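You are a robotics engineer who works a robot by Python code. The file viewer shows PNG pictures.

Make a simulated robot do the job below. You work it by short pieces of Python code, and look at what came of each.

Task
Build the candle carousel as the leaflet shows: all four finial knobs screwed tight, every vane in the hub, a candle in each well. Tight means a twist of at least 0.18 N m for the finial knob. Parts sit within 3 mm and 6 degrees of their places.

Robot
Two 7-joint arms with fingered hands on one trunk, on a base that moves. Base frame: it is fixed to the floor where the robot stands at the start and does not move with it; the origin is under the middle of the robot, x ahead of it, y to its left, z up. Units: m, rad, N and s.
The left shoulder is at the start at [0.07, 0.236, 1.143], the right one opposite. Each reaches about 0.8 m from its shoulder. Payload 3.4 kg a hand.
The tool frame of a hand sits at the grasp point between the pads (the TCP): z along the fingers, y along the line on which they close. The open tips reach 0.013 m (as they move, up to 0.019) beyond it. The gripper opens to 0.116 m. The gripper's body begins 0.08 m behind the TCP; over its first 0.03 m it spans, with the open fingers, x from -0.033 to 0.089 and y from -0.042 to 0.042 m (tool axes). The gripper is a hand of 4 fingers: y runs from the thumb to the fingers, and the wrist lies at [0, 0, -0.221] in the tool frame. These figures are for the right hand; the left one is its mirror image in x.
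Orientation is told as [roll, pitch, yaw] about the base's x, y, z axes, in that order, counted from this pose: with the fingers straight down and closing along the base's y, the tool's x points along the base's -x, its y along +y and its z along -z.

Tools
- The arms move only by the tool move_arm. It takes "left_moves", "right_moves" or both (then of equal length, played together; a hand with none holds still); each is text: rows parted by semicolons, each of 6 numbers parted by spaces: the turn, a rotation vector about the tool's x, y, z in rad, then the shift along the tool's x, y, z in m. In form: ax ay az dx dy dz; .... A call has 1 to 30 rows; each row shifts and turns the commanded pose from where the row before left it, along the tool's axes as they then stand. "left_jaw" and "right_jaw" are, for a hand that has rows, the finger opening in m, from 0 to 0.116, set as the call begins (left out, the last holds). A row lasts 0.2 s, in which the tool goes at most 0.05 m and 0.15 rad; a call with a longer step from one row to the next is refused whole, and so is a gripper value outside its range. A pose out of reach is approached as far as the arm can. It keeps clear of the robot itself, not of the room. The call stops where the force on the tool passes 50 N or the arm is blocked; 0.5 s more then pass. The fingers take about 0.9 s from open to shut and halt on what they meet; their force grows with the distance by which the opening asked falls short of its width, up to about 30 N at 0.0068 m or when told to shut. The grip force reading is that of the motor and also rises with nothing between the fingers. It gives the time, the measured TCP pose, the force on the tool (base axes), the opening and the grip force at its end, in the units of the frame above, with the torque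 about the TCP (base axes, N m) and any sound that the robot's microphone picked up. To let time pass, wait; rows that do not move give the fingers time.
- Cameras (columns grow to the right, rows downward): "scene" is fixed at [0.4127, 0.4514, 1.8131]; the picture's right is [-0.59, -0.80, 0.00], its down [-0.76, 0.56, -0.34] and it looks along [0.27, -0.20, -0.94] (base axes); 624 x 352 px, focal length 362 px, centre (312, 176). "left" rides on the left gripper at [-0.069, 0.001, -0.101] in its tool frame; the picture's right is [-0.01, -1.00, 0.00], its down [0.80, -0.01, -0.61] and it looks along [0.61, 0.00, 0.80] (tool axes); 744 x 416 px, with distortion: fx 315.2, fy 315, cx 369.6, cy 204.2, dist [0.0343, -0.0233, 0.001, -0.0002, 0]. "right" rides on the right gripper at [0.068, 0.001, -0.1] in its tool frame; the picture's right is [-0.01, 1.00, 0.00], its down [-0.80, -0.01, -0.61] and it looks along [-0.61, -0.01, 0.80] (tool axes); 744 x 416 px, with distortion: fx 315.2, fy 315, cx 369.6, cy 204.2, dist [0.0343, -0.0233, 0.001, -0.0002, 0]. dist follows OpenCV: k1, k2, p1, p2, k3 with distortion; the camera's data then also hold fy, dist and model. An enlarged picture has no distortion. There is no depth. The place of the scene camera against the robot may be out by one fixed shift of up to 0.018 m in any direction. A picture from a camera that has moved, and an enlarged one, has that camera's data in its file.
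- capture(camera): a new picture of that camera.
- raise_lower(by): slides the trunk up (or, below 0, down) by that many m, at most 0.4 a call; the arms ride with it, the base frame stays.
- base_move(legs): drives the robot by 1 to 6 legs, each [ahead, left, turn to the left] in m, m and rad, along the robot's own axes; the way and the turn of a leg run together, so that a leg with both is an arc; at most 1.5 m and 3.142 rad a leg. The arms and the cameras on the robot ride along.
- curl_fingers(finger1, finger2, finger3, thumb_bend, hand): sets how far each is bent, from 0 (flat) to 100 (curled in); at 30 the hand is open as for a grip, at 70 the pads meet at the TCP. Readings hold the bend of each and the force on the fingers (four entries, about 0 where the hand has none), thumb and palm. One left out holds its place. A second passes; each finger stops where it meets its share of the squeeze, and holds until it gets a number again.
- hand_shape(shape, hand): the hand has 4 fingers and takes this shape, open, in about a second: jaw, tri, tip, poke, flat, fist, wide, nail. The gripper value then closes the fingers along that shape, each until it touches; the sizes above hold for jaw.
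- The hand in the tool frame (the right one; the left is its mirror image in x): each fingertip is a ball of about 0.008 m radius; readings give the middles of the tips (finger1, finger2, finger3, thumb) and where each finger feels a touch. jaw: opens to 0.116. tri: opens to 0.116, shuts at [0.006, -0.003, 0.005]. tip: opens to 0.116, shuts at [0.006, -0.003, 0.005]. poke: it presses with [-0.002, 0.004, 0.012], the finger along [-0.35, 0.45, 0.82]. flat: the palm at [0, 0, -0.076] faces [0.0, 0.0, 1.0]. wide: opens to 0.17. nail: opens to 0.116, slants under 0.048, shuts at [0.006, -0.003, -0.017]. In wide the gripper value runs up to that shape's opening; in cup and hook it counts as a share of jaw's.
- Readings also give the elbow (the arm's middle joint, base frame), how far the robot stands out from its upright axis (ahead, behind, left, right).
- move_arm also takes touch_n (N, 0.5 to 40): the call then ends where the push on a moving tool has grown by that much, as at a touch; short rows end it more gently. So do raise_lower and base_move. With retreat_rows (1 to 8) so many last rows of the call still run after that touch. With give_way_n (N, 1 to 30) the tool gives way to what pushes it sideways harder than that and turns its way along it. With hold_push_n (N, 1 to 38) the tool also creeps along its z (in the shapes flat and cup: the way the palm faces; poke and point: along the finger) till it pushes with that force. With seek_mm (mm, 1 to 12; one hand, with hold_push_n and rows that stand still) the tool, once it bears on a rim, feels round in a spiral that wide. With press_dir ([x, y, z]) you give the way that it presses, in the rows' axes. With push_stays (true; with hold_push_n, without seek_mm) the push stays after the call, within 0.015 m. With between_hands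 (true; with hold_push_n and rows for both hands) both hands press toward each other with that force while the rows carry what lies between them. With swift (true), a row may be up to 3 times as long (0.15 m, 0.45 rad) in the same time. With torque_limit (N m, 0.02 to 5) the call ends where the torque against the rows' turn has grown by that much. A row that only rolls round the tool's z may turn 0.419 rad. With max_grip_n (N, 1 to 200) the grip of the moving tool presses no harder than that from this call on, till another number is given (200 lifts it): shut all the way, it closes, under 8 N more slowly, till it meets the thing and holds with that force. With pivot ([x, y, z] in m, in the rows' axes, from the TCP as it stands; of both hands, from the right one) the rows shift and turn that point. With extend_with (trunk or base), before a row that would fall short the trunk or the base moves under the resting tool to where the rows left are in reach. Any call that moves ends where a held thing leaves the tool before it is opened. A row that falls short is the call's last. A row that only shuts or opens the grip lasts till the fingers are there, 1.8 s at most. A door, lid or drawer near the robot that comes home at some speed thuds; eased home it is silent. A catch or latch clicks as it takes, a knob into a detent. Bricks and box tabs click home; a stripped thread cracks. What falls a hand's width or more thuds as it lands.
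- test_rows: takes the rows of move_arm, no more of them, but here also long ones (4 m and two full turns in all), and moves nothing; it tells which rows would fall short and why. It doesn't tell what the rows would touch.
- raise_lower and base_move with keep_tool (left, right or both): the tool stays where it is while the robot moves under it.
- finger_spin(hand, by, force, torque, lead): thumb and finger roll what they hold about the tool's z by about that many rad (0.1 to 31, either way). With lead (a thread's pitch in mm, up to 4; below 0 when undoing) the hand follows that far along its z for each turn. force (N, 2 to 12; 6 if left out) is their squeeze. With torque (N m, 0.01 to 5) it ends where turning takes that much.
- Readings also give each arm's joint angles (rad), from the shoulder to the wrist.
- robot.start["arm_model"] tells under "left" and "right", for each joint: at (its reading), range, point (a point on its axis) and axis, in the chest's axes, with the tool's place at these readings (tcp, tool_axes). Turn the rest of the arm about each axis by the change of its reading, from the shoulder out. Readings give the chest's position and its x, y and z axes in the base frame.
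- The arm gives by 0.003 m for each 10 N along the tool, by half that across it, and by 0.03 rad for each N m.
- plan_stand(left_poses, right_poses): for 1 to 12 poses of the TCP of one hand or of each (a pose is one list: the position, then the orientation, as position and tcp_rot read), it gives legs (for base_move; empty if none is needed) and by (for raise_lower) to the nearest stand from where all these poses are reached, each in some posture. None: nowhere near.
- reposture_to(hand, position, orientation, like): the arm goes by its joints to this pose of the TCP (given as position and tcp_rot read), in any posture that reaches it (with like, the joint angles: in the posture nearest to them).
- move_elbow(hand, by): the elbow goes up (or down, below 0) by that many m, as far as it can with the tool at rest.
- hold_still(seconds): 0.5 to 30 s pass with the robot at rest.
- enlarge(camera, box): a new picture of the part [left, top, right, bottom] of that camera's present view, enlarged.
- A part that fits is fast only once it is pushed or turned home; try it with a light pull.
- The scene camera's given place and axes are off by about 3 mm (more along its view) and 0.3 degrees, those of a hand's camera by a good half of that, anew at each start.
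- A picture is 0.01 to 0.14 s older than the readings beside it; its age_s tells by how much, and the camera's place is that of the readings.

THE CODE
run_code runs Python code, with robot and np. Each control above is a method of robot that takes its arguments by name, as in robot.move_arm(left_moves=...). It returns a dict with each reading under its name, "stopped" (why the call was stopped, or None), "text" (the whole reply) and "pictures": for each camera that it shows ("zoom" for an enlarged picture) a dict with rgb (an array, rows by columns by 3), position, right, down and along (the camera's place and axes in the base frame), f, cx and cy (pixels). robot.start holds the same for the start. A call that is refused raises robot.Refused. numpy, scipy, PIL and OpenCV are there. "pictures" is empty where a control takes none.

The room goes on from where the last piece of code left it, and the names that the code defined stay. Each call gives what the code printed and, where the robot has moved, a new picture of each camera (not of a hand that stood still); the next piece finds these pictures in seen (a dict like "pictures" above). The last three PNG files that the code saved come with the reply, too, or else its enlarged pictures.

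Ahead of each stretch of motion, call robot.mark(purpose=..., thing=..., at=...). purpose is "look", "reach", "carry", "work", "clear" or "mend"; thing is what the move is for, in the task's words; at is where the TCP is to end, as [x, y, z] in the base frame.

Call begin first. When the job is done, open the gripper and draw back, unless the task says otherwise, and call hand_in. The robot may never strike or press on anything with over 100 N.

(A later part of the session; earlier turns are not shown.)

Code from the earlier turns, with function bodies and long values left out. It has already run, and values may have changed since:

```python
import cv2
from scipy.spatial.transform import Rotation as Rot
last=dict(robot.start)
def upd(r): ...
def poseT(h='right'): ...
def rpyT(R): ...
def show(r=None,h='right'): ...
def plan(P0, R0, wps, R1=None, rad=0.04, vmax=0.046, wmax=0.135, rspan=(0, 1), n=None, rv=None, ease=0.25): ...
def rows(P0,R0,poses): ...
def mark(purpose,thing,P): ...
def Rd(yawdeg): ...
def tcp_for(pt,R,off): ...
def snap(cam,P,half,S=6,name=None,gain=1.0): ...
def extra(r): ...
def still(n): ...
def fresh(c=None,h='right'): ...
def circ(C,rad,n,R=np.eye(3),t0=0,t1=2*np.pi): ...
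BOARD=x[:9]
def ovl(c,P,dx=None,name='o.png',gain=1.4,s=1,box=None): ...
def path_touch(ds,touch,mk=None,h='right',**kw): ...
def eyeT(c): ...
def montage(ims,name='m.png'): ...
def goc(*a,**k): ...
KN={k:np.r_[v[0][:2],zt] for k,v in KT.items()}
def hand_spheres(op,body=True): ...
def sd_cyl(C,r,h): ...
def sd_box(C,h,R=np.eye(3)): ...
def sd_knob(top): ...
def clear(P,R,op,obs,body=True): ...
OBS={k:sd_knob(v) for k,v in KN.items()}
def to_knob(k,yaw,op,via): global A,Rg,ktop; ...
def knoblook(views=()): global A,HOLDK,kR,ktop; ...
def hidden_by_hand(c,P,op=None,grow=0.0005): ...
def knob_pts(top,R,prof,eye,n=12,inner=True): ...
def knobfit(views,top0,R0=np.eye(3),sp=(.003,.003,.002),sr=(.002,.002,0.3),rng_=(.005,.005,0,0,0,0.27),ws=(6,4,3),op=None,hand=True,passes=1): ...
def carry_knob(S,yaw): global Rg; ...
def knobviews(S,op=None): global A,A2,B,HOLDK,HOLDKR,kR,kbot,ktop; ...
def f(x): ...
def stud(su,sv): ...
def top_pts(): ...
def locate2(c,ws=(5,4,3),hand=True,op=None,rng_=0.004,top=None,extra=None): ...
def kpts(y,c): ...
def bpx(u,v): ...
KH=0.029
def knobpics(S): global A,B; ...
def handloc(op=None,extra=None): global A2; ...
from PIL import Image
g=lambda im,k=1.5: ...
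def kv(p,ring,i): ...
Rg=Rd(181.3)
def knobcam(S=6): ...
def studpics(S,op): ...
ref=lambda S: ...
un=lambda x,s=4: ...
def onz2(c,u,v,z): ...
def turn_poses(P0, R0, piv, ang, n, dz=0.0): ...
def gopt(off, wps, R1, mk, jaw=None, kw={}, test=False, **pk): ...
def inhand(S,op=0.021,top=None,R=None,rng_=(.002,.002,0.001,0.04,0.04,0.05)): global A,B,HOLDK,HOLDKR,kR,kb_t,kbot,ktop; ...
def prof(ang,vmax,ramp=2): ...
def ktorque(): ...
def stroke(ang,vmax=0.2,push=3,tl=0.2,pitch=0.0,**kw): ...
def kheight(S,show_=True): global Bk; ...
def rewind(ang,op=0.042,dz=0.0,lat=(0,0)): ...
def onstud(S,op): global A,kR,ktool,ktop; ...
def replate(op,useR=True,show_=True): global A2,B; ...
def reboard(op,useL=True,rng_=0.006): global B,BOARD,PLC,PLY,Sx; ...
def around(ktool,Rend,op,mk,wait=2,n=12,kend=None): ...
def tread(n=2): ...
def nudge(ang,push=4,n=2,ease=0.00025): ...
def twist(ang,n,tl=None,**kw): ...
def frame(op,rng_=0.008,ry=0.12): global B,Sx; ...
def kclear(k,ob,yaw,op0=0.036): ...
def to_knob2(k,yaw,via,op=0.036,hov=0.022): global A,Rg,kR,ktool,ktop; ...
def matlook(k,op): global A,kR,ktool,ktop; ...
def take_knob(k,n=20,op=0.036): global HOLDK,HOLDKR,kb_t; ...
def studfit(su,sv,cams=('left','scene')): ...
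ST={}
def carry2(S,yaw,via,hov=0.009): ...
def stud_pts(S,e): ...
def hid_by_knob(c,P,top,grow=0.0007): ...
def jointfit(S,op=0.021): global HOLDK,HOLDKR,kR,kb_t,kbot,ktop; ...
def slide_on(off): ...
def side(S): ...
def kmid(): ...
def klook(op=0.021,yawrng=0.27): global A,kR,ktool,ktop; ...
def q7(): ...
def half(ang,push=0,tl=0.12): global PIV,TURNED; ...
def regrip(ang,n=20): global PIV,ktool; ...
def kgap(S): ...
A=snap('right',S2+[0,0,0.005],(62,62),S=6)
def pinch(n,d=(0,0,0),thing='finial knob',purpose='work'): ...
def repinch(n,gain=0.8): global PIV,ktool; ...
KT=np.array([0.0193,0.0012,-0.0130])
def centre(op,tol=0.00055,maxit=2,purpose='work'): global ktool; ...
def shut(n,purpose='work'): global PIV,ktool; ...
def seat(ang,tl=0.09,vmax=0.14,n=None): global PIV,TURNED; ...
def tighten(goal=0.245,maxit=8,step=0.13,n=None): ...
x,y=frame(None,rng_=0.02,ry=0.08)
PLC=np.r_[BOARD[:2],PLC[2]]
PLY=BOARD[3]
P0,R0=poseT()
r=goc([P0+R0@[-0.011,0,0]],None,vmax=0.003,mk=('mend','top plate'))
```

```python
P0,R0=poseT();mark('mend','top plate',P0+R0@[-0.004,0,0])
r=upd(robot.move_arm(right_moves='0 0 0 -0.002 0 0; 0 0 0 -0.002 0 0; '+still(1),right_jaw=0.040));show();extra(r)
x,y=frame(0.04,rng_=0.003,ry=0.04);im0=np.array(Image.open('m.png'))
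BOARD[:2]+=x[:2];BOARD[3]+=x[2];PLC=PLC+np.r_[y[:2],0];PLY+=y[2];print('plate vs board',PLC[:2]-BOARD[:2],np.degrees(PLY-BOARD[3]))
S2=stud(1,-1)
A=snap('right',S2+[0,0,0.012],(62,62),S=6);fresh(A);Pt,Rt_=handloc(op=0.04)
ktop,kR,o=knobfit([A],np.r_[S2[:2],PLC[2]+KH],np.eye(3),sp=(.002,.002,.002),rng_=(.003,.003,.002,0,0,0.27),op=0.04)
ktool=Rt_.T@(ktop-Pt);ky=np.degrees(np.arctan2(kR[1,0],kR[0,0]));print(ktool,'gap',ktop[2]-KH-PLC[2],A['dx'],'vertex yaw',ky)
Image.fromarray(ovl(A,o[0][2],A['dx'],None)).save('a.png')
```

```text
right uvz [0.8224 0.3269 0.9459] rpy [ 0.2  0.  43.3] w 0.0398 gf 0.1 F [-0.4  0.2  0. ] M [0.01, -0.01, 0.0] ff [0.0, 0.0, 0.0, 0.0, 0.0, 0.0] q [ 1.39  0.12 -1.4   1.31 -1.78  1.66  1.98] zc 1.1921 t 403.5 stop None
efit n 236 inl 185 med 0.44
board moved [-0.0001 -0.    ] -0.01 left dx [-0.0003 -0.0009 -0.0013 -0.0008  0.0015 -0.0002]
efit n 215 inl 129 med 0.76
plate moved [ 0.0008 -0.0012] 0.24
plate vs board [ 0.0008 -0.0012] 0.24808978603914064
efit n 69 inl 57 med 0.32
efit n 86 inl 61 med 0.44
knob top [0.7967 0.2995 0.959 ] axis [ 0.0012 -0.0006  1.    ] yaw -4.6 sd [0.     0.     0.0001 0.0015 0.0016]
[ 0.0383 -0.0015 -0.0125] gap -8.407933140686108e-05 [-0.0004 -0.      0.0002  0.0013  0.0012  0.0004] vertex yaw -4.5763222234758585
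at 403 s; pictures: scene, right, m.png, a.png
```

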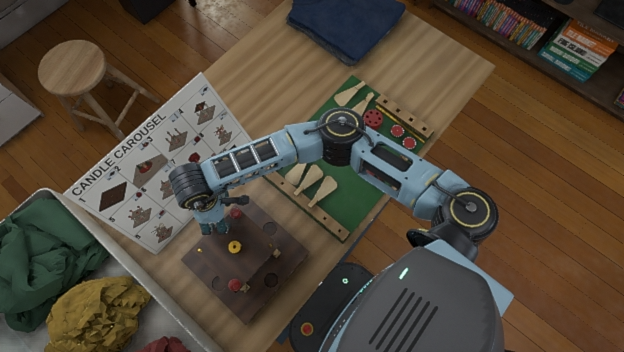

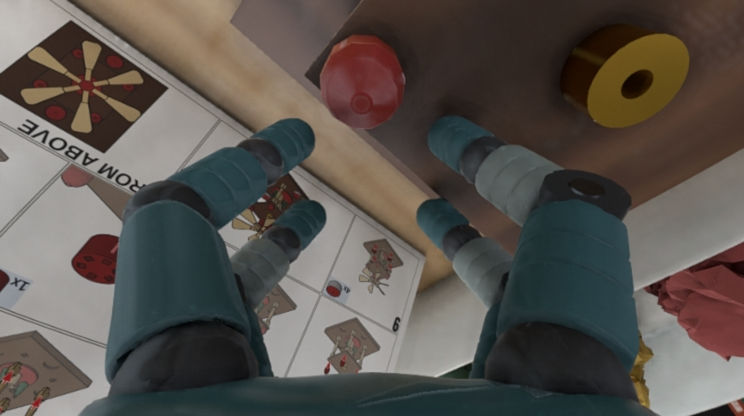

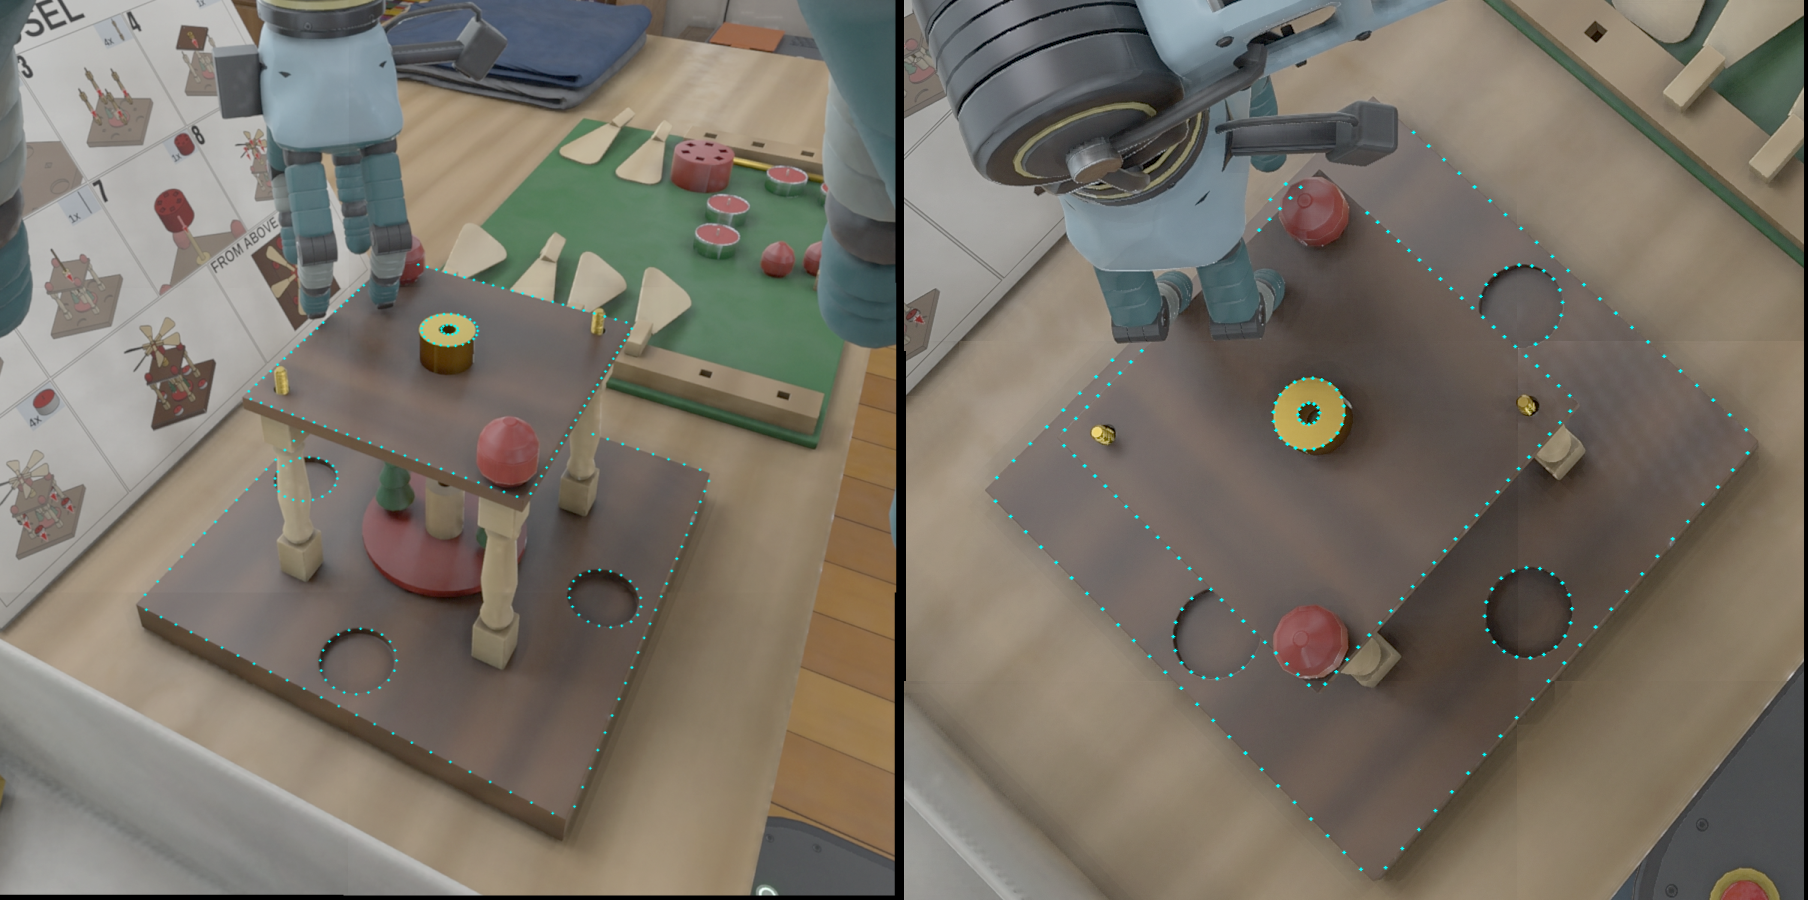

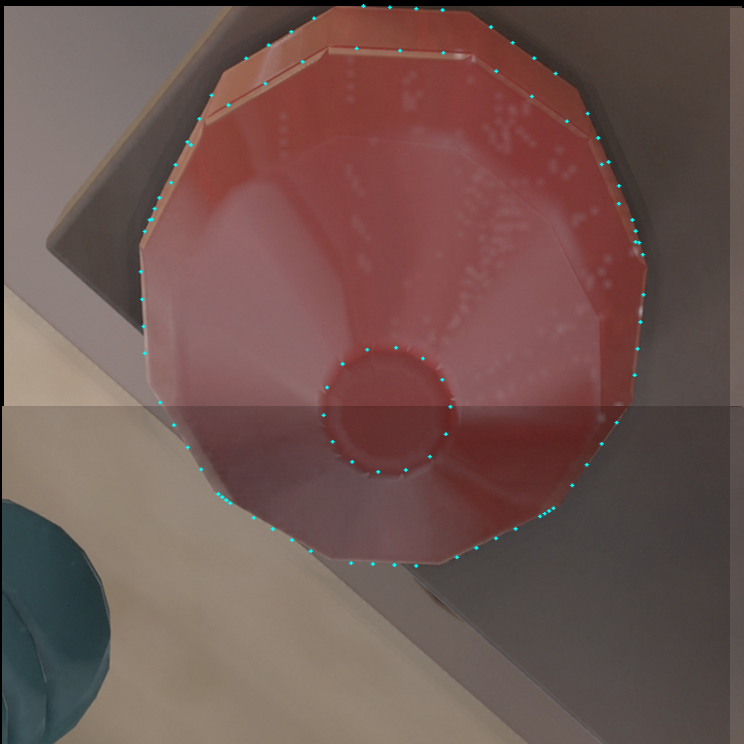

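```python
THETA=-4.6   # the knob's own angle, kept by dead reckoning
def rho(): return (THETA-rpyT(poseT()[1])[2]-90)%45
r=around(ktool,Rd(68.4),0.034,('mend','finial knob'),wait=0,n=7)
ktool=KT.copy();klook(0.034);centre(0.034,purpose='mend');print('rho',rho())
im=shut(20);t=last['right_fingertips'];print('spacing',round(t[0][1]-t[3][1],4));montage([im])
```

```text
right uvz [0.8034 0.3169 0.9474] rpy [ 0.1  0.  68. ] w 0.0334 gf 0.2 F [-0.7  0.2 -0.6] M [0.01, 0.01, -0.01] ff [0.0, 0.0, 0.1, 0.0, 0.0, 0.1] q [ 1.4   0.18 -1.43  1.44 -1.76  1.66  1.61] zc 1.1921 t 405.2 stop None
efit n 92 inl 60 med 0.59
knob top [0.7969 0.3009 0.9588] axis [-0.0033  0.0039  1.    ] yaw 85.5 sd [0.     0.     0.0001 0.0029 0.0029]
knob in tool [ 0.0198  0.0011 -0.0119] hand yaw 68.1 flats vs hand 2.4
rho 17.32623164644849
right uvz [0.8042 0.3168 0.9455] rpy [ 0.1  0.1 68. ] w 0.0144 gf 20.4 F [ 0.2  1.1 -1. ] M [0.01, 0.03, -0.01] ff [14.5, 0.0, 0.0, 0.1, 14.9, 0.0] q [ 1.4   0.18 -1.43  1.44 -1.76  1.66  1.61] zc 1.1921 t 407.1 stop None
  >> right_mean force: [0.39, 0.04, 0.07]
  >> right_touch: [[0.0186, 0.0139, 0.0031], -, -, [0.0187, -0.0122, 0.0035]]
[[0.0195, 0.0185, 0.0039], [-0.0188, 0.005, 0.0029], [-0.0188, -0.0045, 0.0027], [0.0194, -0.0165, 0.0043]]
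efit n 85 inl 55 med 0.33
knob top [0.7963 0.3006 0.9595] axis [-0.0071  0.0048  1.    ] yaw 85.5 sd [0.     0.     0.0001 0.0028 0.0026]
knob in tool [ 0.0195  0.0023 -0.0137] hand yaw 68.1 flats vs hand 2.4
mid [0.0195 0.0021 0.0042]
spacing 0.035
at 407 s; pictures: scene, right, m.png
```

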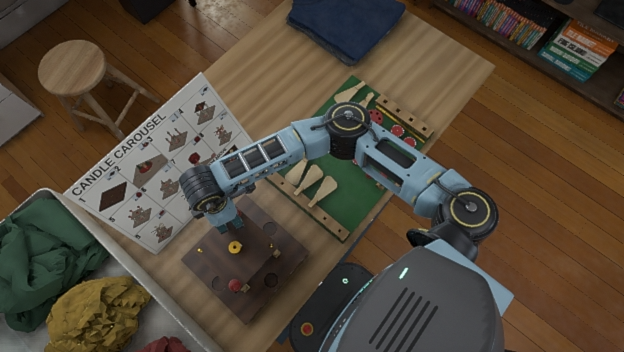

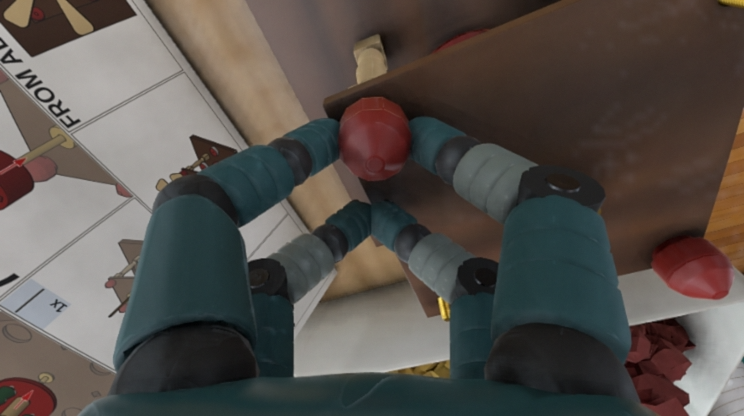

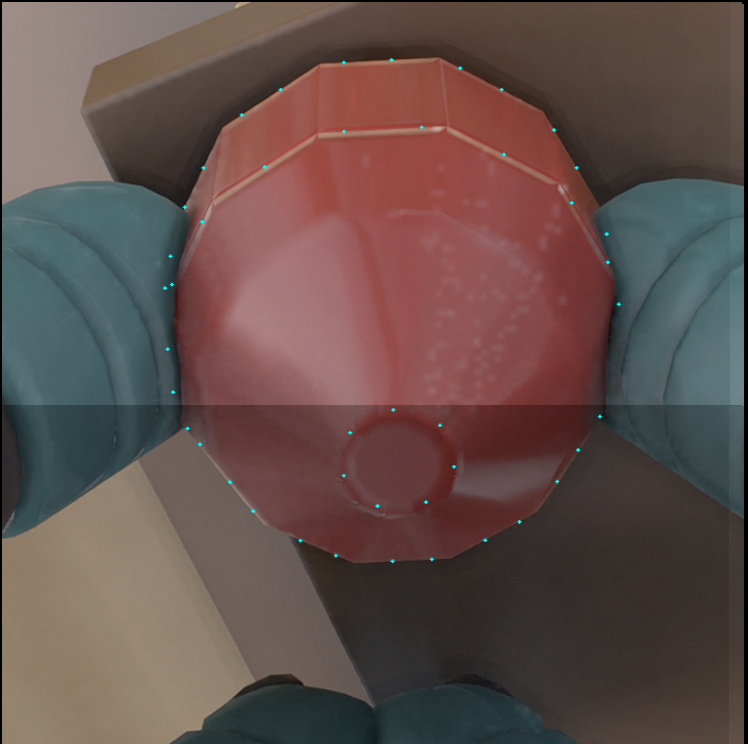

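```python
def track():
    # refine THETA from the last picture (the picture gives the angle modulo 30 degrees)
    global THETA
    ky=np.degrees(np.arctan2(kR[1,0],kR[0,0]));THETA+=(ky-THETA+15)%30-15
def tighten(goal=0.245,maxit=8,step=0.1,n=None):
    global THETA
    Ts=[];ims=[]
    for i in range(maxit):
        if q7()>2.9: print('wrist at its end');break
        T0=Ts[-1] if Ts else ktorque()
        a=step if T0<goal-0.05 else 0.07;y0=rpyT(poseT()[1])[2]
        r=twist(a,1,**(dict(max_grip_n=n) if n and i==0 else {}));T=ktorque()
        if T>goal-0.05: upd(robot.hold_still(seconds=0.5));T=(T+ktorque())/2
        THETA-=0.7*((y0-rpyT(poseT()[1])[2]+10)%360-10)
        Ts.append(T);ims.append(klook());track();m=kmid();print('  step',round(a,2),'T',round(T,3),'rho',round(rho(),1),'theta',round(THETA,1),'x',m[0].round(4),'ff',last['right_finger forces'][0],'F',last['right_wrist_force'])
        if T>=goal or abs(m[0]-0.0193)>0.0013 or last['right_finger forces'][0]<10 or rho()>30: break
    montage([cv2.resize(i,None,fx=.6,fy=.6) for i in ims[-4:]]);return Ts
Ts=tighten(maxit=3,n=28)
```

```text
>> right_touch: [[0.0191, 0.0136, 0.0028], -, -, [0.0178, -0.0118, 0.0032]]
efit n 83 inl 59 med 0.56
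knob top [0.7963 0.3004 0.9603] axis [-0.0037  0.0164  0.9999] yaw 85.2 sd [0.     0.     0.0001 0.0027 0.0028]
knob in tool [ 0.0188  0.0025 -0.0132] hand yaw 62.6 flats vs hand 7.6
  step 0.1 T 0.116 rho 22.6 theta -4.8 x 0.0189 ff 25.9 F [-1.3, 0.3, -0.1]
  >> right_touch: [[0.0181, 0.014, 0.0037], -, -, [0.0183, -0.0113, 0.0039]]
efit n 84 inl 66 med 0.39
knob top [0.7987 0.3011 0.96  ] axis [-0.0009  0.0127  0.9999] yaw 84.8 sd [0.     0.     0.0001 0.0028 0.0027]
knob in tool [ 0.0189  0.0025 -0.0132] hand yaw 57.3 flats vs hand 12.4
  step 0.1 T 0.237 rho 27.4 theta -5.2 x 0.019 ff 27.0 F [-1.1, 0.7, 0.7]
  >> right_touch: [[0.0172, 0.0145, 0.004], -, -, [0.0191, -0.0108, 0.0031]]
efit n 82 inl 62 med 0.46
knob top [0.799  0.3005 0.9604] axis [-0.      0.0126  0.9999] yaw 54.4 sd [0.     0.     0.0001 0.0031 0.003 ]
knob in tool [ 0.0185  0.0026 -0.0131] hand yaw 53.6 flats vs hand -14.1
  step 0.07 T 0.285 rho 30.9 theta -5.6 x 0.0186 ff 28.6 F [-1.9, -0.6, 0.2]
at 411 s; pictures: scene, right, m.png
```

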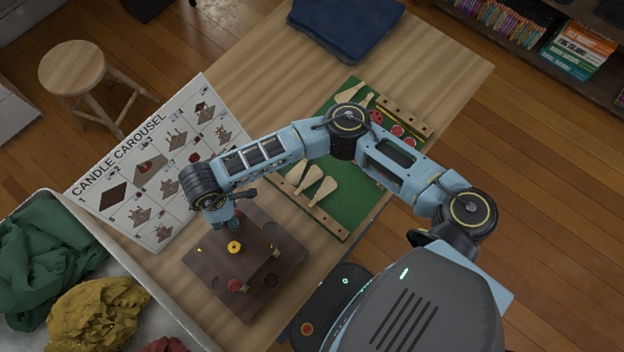

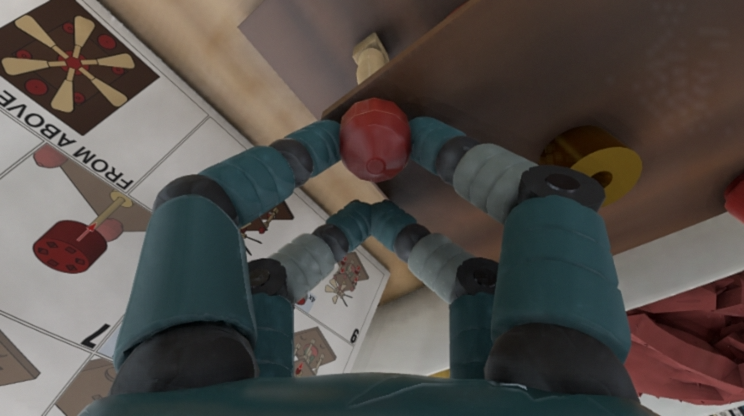

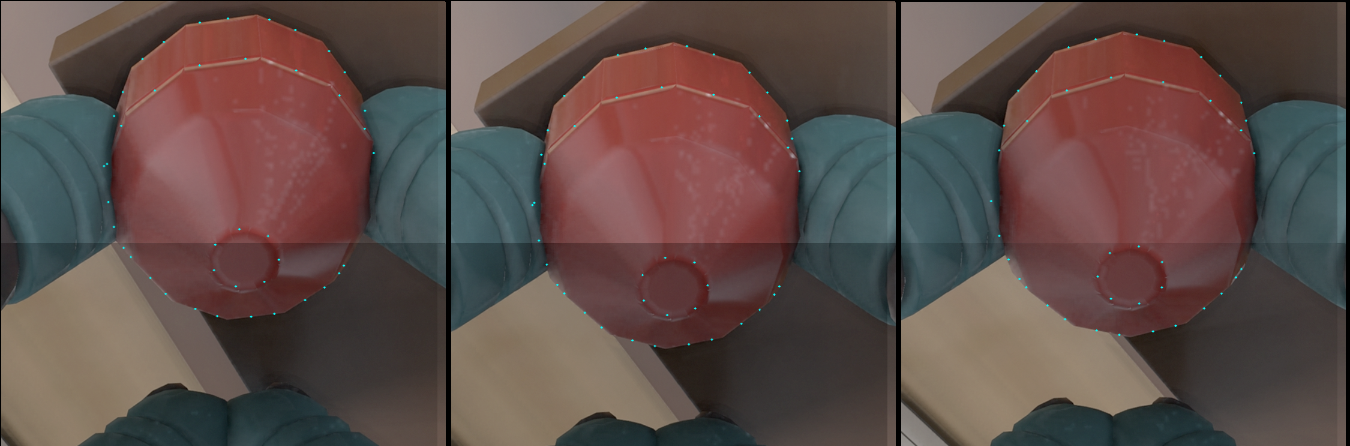

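```python
OBS.pop('k3',None)
ob=dict(OBS);ob.pop('k2');print('k2',[kclear('k2',ob,yaw,0.035) for yaw in(240,243,246,249,252,255,290,295)])
ob.pop('k1');print('k1',[kclear('k1',ob,yaw,0.035) for yaw in(105,108,111,114,117,120,200,205,210,235,240,243,246,249,252)])
```

```text
k2 [(240, 4.0, 'restA'), (243, 5.3, 'restA'), (246, 6.7, 'restA'), (249, 6.9, 'k1'), (252, 5.5, 'k1'), (255, 4.1, 'k1'), (290, -9.9, 'k1'), (295, -9.9, 'k1')]
k1 [(105, 4.7, 'c4'), (108, 2.8, 'restA'), (111, 0.8, 'restA'), (114, -1.2, 'restA'), (117, -3.2, 'restA'), (120, -5.3, 'restA'), (200, -10.5, 'restA'), (205, -8.2, 'restA'), (210, -4.6, 'restA'), (235, 1.1, 'c4'), (240, -0.3, 'c4'), (243, -0.9, 'c4'), (246, -1.5, 'c4'), (249, -1.8, 'c4'), (252, -2.1, 'c4')]
at 411 s; pictures: none, as the robot has not moved
```

```python
def to_knob2(k,yaw,via,op=0.036,hov=0.022):
    global A,ktop,kR,ktool,Rg
    Rg=Rd(yaw);P0,R0=poseT();G=tcp_for(KN[k]+[0,0,hov],Rg,KT);y0=rpyT(R0)[2]%360
    rv=Rot.from_matrix(Rg@R0.T).as_rotvec();want=np.radians(yaw-y0)
    if abs(want)>np.pi*0.98: rv=np.array([0,0,want])
    wps=[[P0[0],P0[1],0.995]]+via+[G+[0,0,0.035],G];kw=dict(rspan=(0.04,0.95),rad=[0.025]+[0.08]*len(via)+[0.025],rv=rv,wmax=0.145)
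    ps=plan(P0,R0,wps,Rg,ease=0.18,**kw)
    if len(ps)>28: ps=plan(P0,R0,wps,Rg,n=28,ease=0.08,**kw)
    ps=[(P0,R0)]*2+ps;rw=rows(P0,R0,ps);t=robot.test_rows(right_moves=rw)['text']
    if 'every row is in reach' not in t: print(len(ps),t);raise RuntimeError('reach')
    mark('reach','finial knob',G);r=upd(robot.move_arm(right_moves=rw,right_jaw=op));show();extra(r)
    return matlook(k,op)
to_knob2('k2',248,[[0.70,0.10,0.985]],op=0.035)
```

```text
right uvz [ 0.5723 -0.0846  0.8232] rpy [   0.5    0.2 -112.6] w 0.035 gf 0.0 F [0.9 0.3 0.5] M [0.0, -0.02, -0.01] ff [0.1, 0.1, 0.0, 0.1, 0.0, 0.0] q [ 0.94  1.89 -1.65  2.4  -1.99  0.97 -2.12] zc 1.1913 t 418.3 stop None
efit n 81 inl 61 med 0.3
knob top [ 0.5895 -0.0688  0.8169] axis [ 0.001  -0.0004  1.    ] yaw 12.5 sd [0.     0.0001 0.0002 0.0017 0.0017]
knob top in tool [0.021  0.0108 0.0075]
at 418 s; pictures: scene, right, m.png
```

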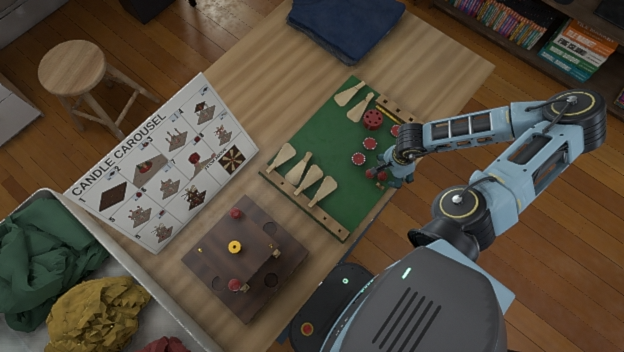

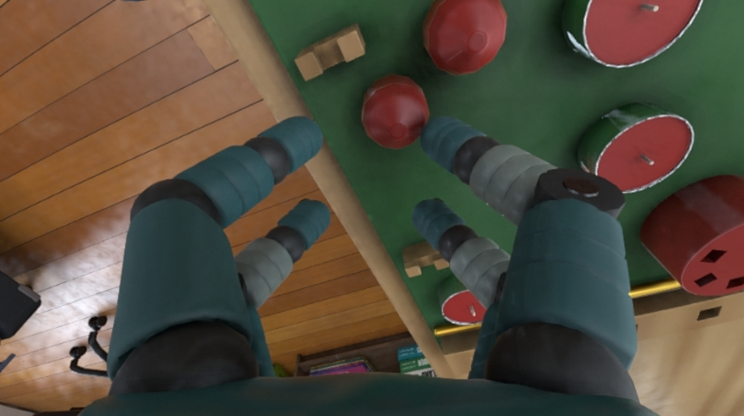

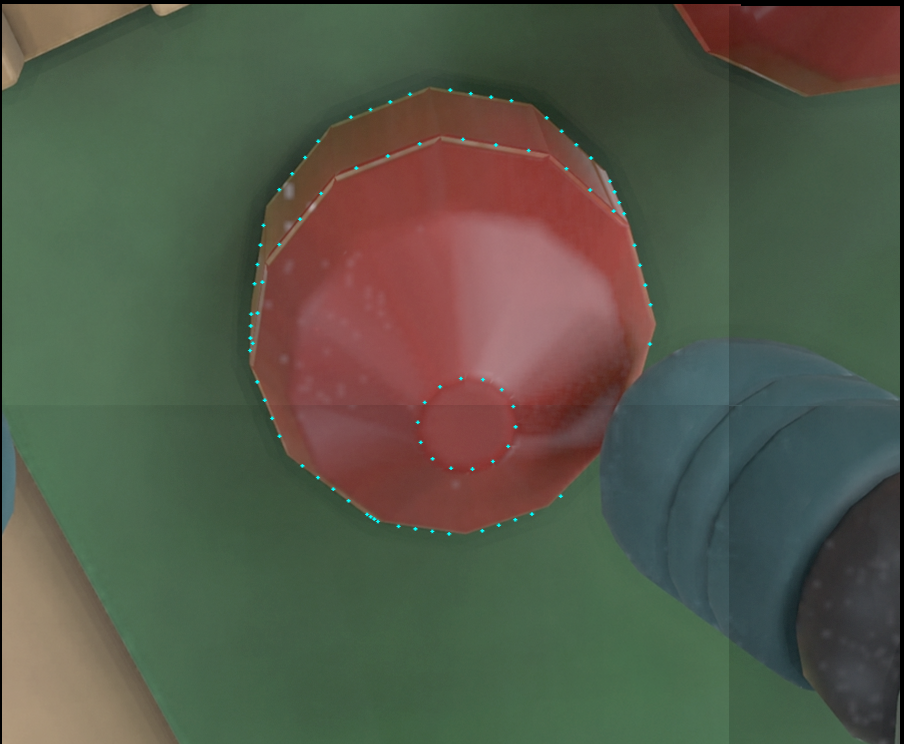

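```python
Rg=Rd(245);P0,R0=poseT();G=tcp_for(ktop,Rg,KT)
r=goc([np.r_[G[:2],G[2]+0.016],G],Rg,rad=0.006,n=6,mk=('reach','finial knob'))
ktool=KT.copy();im=klook(0.035);centre(0.035,purpose='reach');print('lag',LAG);lag0=LAG
im=shut(14,purpose='reach');t=last['right_fingertips'];print('spacing',round(t[0][1]-t[3][1],4),'turned by',LAG-lag0);montage([im])
```

```text
right uvz [ 0.5819 -0.0849  0.8058] rpy [   0.3    0.1 -115.2] w 0.035 gf 0.0 F [-0.5  0.3  0. ] M [0.03, 0.01, 0.03] ff [0.0, 0.1, 0.0, 0.1, 0.0, 0.0] q [ 0.92  1.81 -1.66  2.33 -2.01  0.95 -2.06] zc 1.1913 t 420.1 stop None
efit n 90 inl 71 med 0.56
knob top [ 0.589  -0.0696  0.8165] axis [-0.0002 -0.0013  1.    ] yaw -107.1 sd [0.     0.     0.0001 0.0029 0.0026]
knob in tool [ 0.018   0.0006 -0.0113] hand yaw -115.0 flats vs hand -7.1
efit n 91 inl 69 med 0.57
knob top [ 0.5878 -0.0707  0.8162] axis [-0.0004 -0.0013  1.    ] yaw -107.2 sd [0.     0.     0.0001 0.0028 0.0026]
knob in tool [ 0.0185  0.001  -0.0124] hand yaw -115.0 flats vs hand -7.1
efit n 91 inl 65 med 0.59
knob top [ 0.5877 -0.0703  0.8169] axis [ 0.0041 -0.0022  1.    ] yaw -107.1 sd [0.     0.     0.0001 0.0031 0.003 ]
knob in tool [ 0.0199  0.0013 -0.0128] hand yaw -115.1 flats vs hand -7.0
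lag -7.034298332577222
right uvz [ 0.5811 -0.0867  0.8039] rpy [   0.3    0.1 -115.2] w 0.0134 gf 13.7 F [-1.1 -1.   0.2] M [-0.03, 0.02, 0.02] ff [11.6, 0.1, 0.0, 0.1, 11.7, 0.1] q [ 0.92  1.81 -1.67  2.32 -2.02  0.94 -2.06] zc 1.1913 t 423.4 stop None
  >> right_mean force: [0.26, 0.06, 0.26]
  >> right_touch: [[0.0184, 0.0149, 0.004], -, -, [0.019, -0.0112, 0.0047]]
[[0.0189, 0.0198, 0.0037], [-0.0189, 0.0055, 0.004], [-0.0187, -0.005, 0.0039], [0.0196, -0.0164, 0.0035]]
efit n 86 inl 67 med 0.44
knob top [ 0.5897 -0.0704  0.8179] axis [ 0.0276 -0.0091  0.9996] yaw -116.1 sd [0.     0.     0.0001 0.0026 0.0026]
knob in tool [ 0.0209  0.0032 -0.0138] hand yaw -115.1 flats vs hand 14.0
mid [0.0209 0.0027 0.0042]
spacing 0.0362 turned by 21.053571953036638
at 423 s; pictures: scene, right, m.png
```

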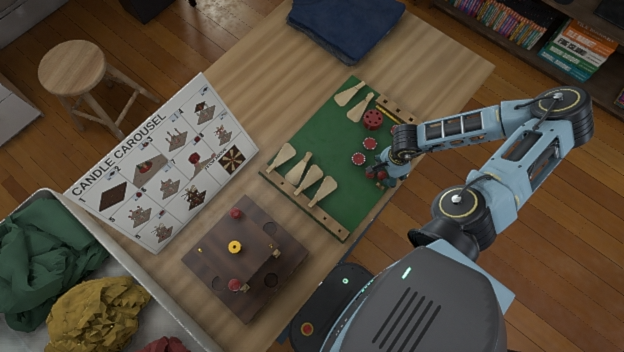

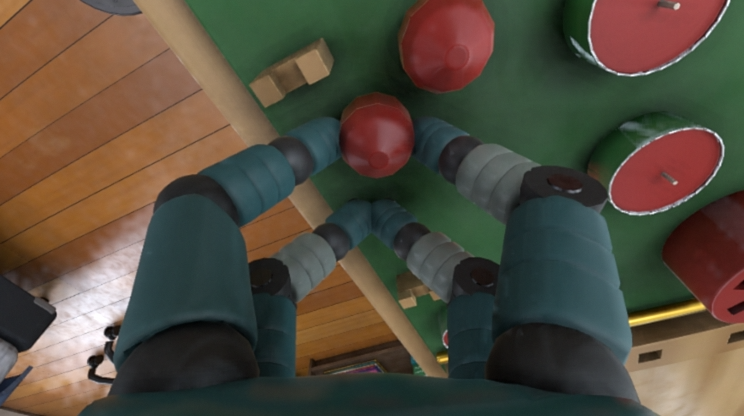

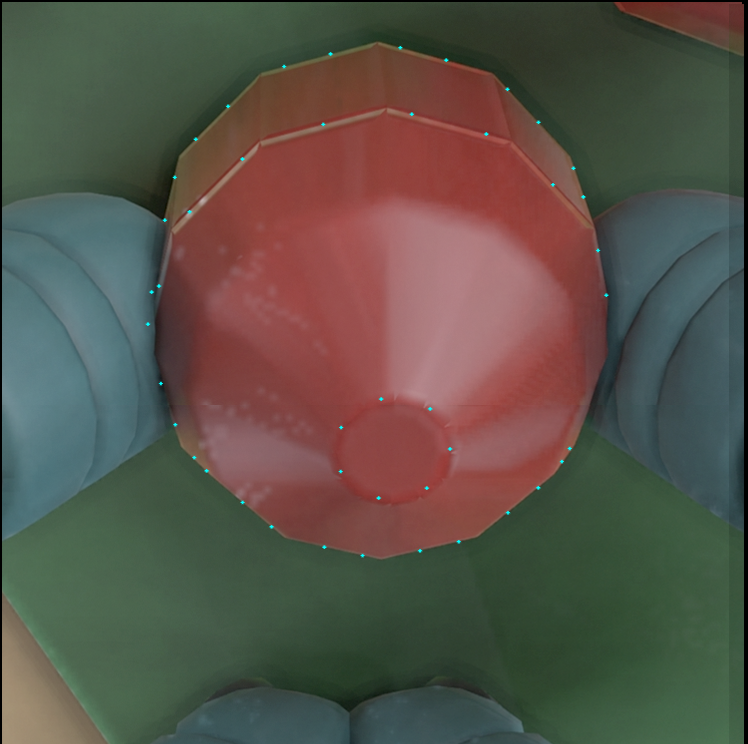

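```python
THETA=3.9;print(rho())
P0,R0=poseT();HOLDK=ktool.copy();HOLDKR=R0.T@kR;kb_t=HOLDK+HOLDKR@[0,0,-KH]
x,y=frame(0.021,rng_=0.003,ry=0.03)
BOARD[:2]+=x[:2];BOARD[3]+=x[2];PLC=PLC+np.r_[y[:2],0];PLY+=y[2];print('plate vs board',PLC[:2]-BOARD[:2],np.degrees(PLY-BOARD[3]),BOARD)
ims=[]
for k in((1,1),(-1,-1)):
    ST[k],i=studfit(*k);ims+=i
montage(ims,'a.png')
```

```text
29.000283225786404
efit n 250 inl 184 med 0.47
board moved [-0. -0.] -0.01 left dx [ 0.0006 -0.0001 -0.0008 -0.0005 -0.      0.0002]
efit n 243 inl 166 med 0.73
plate moved [0.0002 0.    ] -0.07
plate vs board [ 0.0011 -0.0011] 0.18885723944439445 [ 0.7376  0.3608  0.8024 -0.0199  0.0601  0.0062  0.0981  0.0195  0.125 ]
stud 1 1 [0.7997 0.4184 0.9429] off hole [ 0.0001 -0.0002 -0.0004]
stud -1 -1 [0.6779 0.3014 0.943 ] off hole [ 0.0002  0.0008 -0.0003]
at 423 s; pictures: m.png, a.png
```

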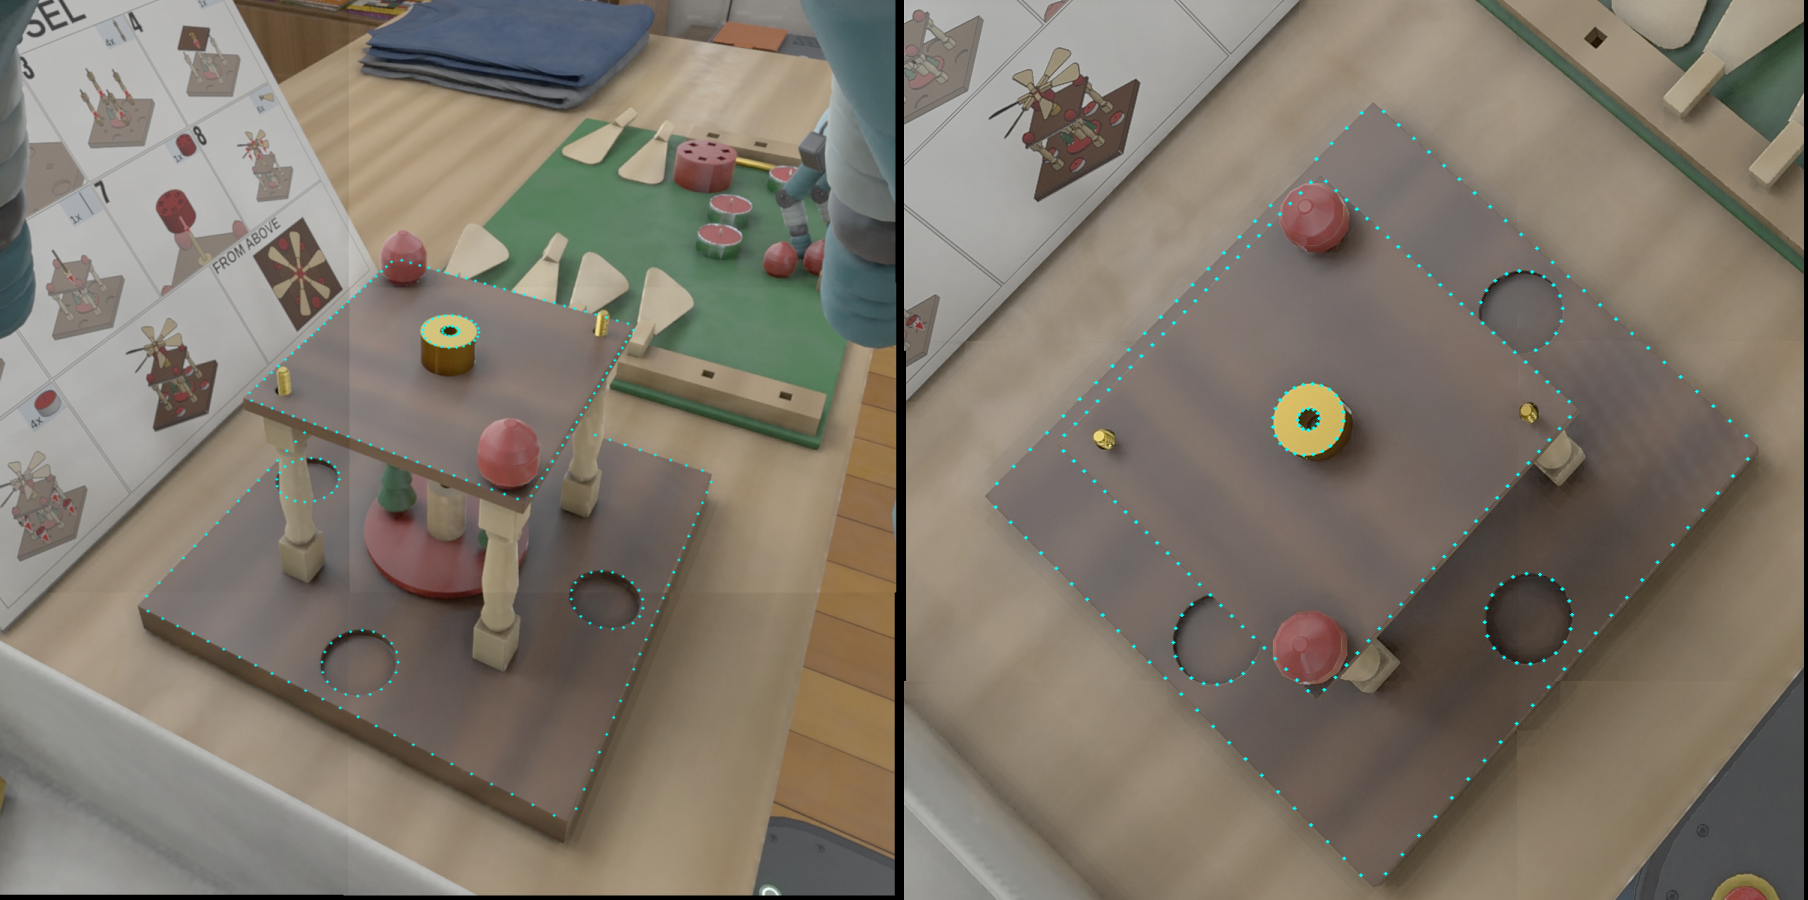

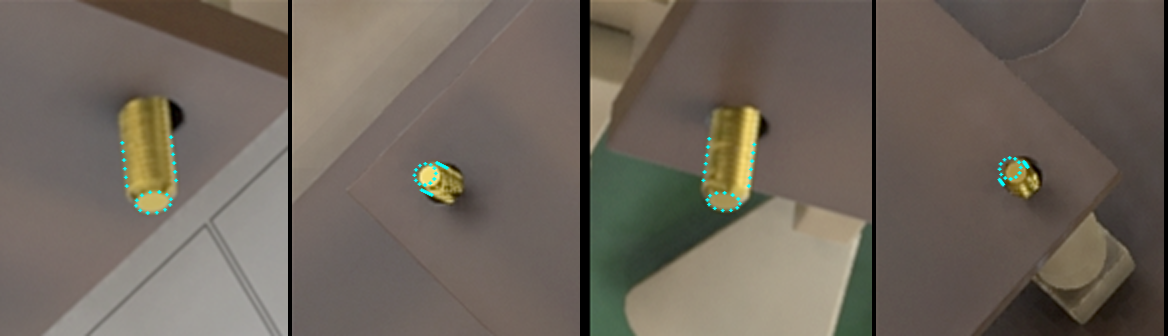

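```python
def carry2(S,yaw,via,hov=0.009,kw={}):
    global THETA
    P0,R0=poseT();k0=P0+R0@kb_t;T=S+[0,0,hov];y0=rpyT(R0)[2]%360
    rv=Rot.from_matrix(Rd(yaw)@R0.T).as_rotvec();want=np.radians(yaw-y0)
    if abs(want)>np.pi*0.98: rv=np.array([0,0,want])
    r=gopt(kb_t,[k0+[0,0,0.085]]+via+[np.r_[T[:2],0.985],T],Rd(yaw),('carry','finial knob'),kw=kw,rad=[0.04]+[0.08]*len(via)+[0.022],rspan=(0.06,0.94),rv=rv,wmax=0.145)
    THETA+=yaw-y0
    inhand(S,rng_=(.002,.002,0.001,0.04,0.04,0.2));track();print('rho',rho())
S3=ST[(-1,-1)]
carry2(S3,335,[[0.68,0.10,0.98]],kw=dict(max_grip_n=18))
jointfit(S3)
```

```text
right uvz [0.6999 0.292  0.9674] rpy [  0.1  -0.1 -25. ] w 0.0127 gf 18.1 F [-0.8 -0.2  0.3] M [0.0, 0.03, 0.0] ff [15.5, 0.1, 0.1, 0.1, 15.3, 0.0] q [ 1.41  0.37 -1.44  1.96 -1.69  1.69 -2.71] zc 1.1939 t 428.2 stop None
  >> right_touch: [[0.0173, 0.0144, 0.0038], -, -, [0.0186, -0.0114, 0.0037]]
efit n 68 inl 52 med 0.31
efit n 82 inl 44 med 0.94
knob top [0.6817 0.301  0.98  ] axis [0.0248 0.0082 0.9997] yaw -29.2 sd [0.0001 0.     0.0001 0.0033 0.0035]
dx [-0.0004  0.0012 -0.0013  0.0019 -0.0006  0.0001] base-stud [ 0.003  -0.0006  0.008 ] base in tool [0.0207 0.0025 0.0161] axis in tool [-0.0215  0.0183 -0.9996]
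efit n 52 inl 42 med 0.31
rho 25.660054124888944
efit n 319 inl 261 med 0.4
base - stud [ 0.0046 -0.0007  0.009 ] axis [-0.003  0.02   1.   ] dxA [ 0.0012  0.0012 -0.0009  0.0013  0.0003 -0.0006]
at 428 s; pictures: scene, right
```

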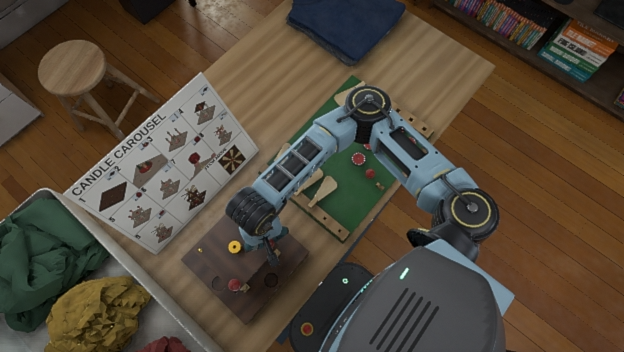

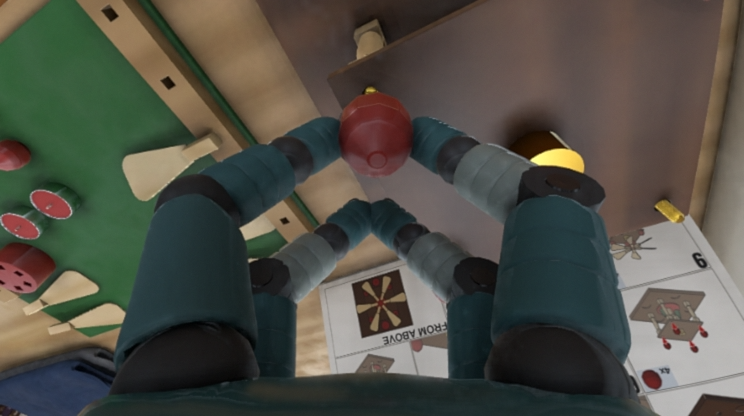

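```python
def studcheck(S):
    im=np.array(Image.open('m.png'))[:,748:]
    c=snap('right',np.r_[S[:2],PLC[2]+0.004],(26,22),S=6);c['dx']=A['dx']
    P=np.vstack([circ(np.r_[S[:2],PLC[2]],0.003,24)[0],stud_pts(S,eyeT(c))[0]])
    montage([ovl(c,P,c['dx'],None,gain=1.9,s=2.5),im],'a.png')
studcheck(S3)
```

```text
at 428 s; pictures: none, as the robot has not moved
```

View /workdir/runs/start0/a.png

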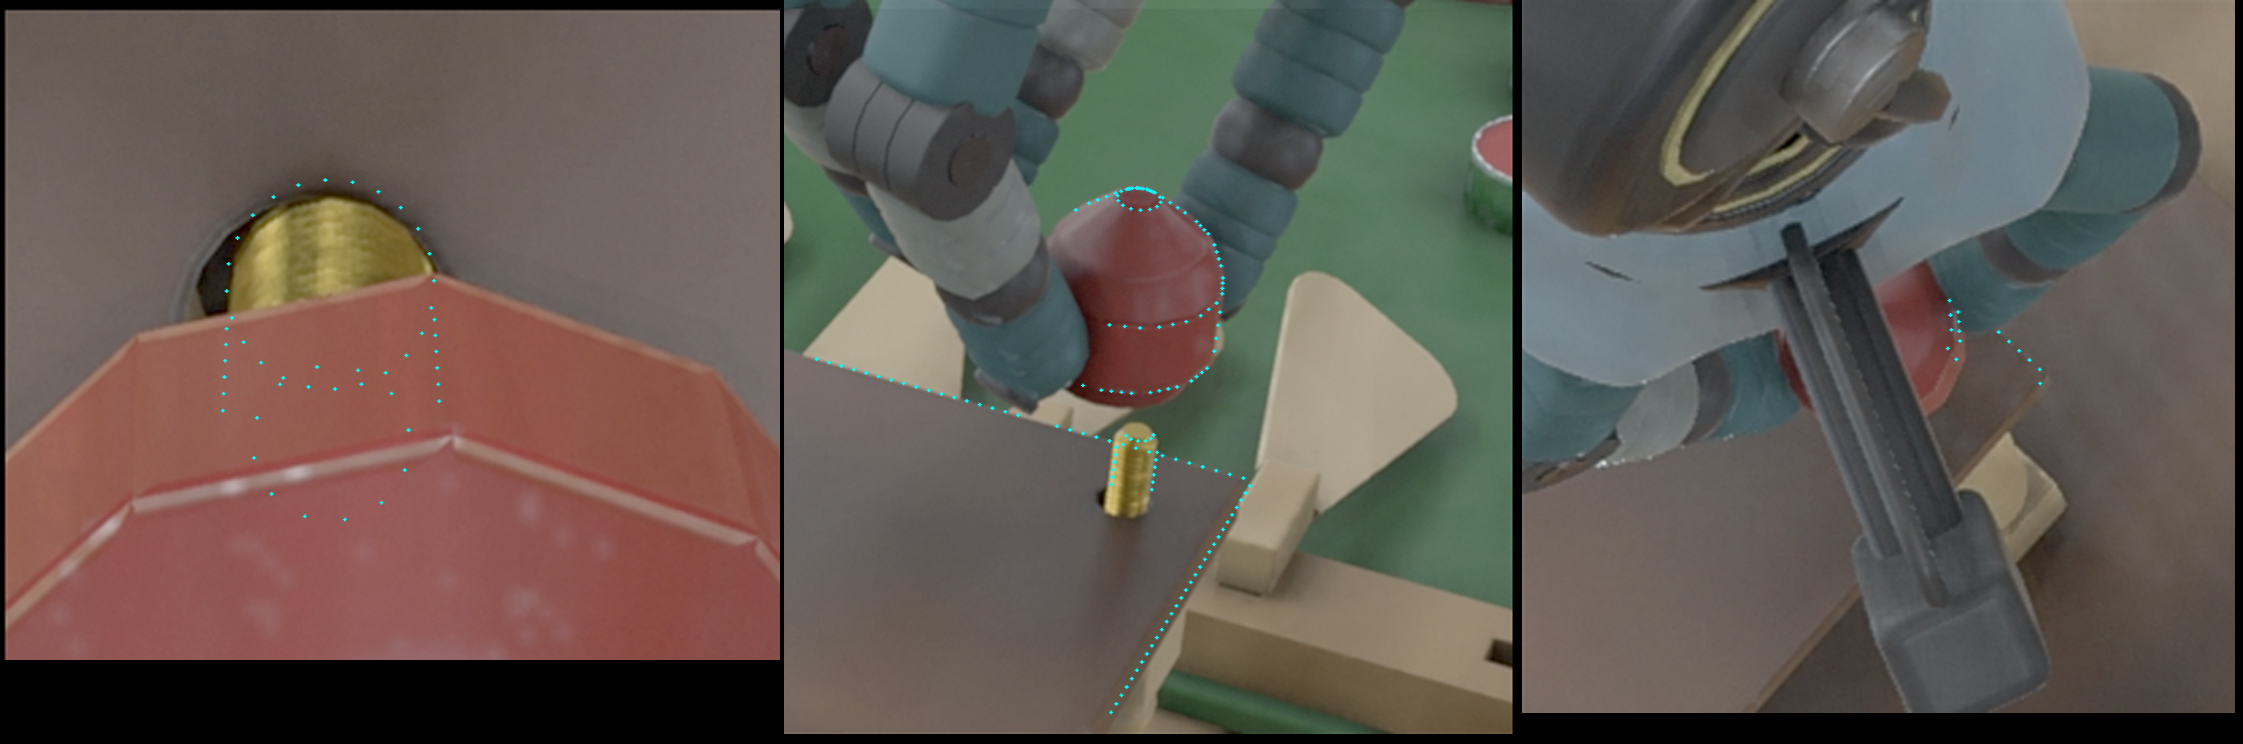

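```python
def slide_on(off):
    ds=[[-off[0]*.55,-off[1]*.55,-0.0015],[-off[0],-off[1],-0.004]]+[[-off[0],-off[1],-z] for z in np.arange(0.0065,off[2]+0.0145,0.00125)]
    z0=poseT()[0][2];r=path_touch(ds,3,mk=('carry','finial knob'));fresh();d=z0-poseT()[0][2]-off[2];print('sunk',round(d,4));return d
d=slide_on(np.array([0.0040,-0.0005,0.009]))
ktool=HOLDK.copy();i0=klook();track();print('rho',rho(),kmid());montage([i0,side(S3)])
```

```text
right uvz [0.6941 0.2928 0.9473] rpy [  0.2  -0.1 -25. ] w 0.0131 gf 18.0 F [1.1 0.2 1.1] M [0.03, 0.01, -0.02] ff [17.4, 0.0, 0.1, 0.0, 16.8, 0.1] q [ 1.38  0.38 -1.47  1.97 -1.73  1.66 -2.7 ] zc 1.1939 t 432.1 stop stopped in row 16 (right hand): the force on the tool changed by as much as was asked; the commanded pose now lies on the row's line, as far along as the tool got
  >> right_touch: [[0.0181, 0.0144, 0.0041], -, -, [0.0191, -0.0118, 0.0042]]
  >> stopped in row 16 (right hand): the force on the tool changed by as much as was asked; the commanded pose now lies on the row's line, as far along as the tool got
sunk 0.0116
efit n 86 inl 58 med 0.42
knob top [0.6767 0.301  0.9616] axis [-0.0007 -0.0034  1.    ] yaw 0.6 sd [0.     0.     0.0001 0.0028 0.003 ]
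knob in tool [ 0.0207  0.0023 -0.0138] hand yaw -24.9 flats vs hand 10.5
rho 25.480755345688863 [0.0207 0.0024 0.0042]
at 432 s; pictures: scene, right, m.png
```

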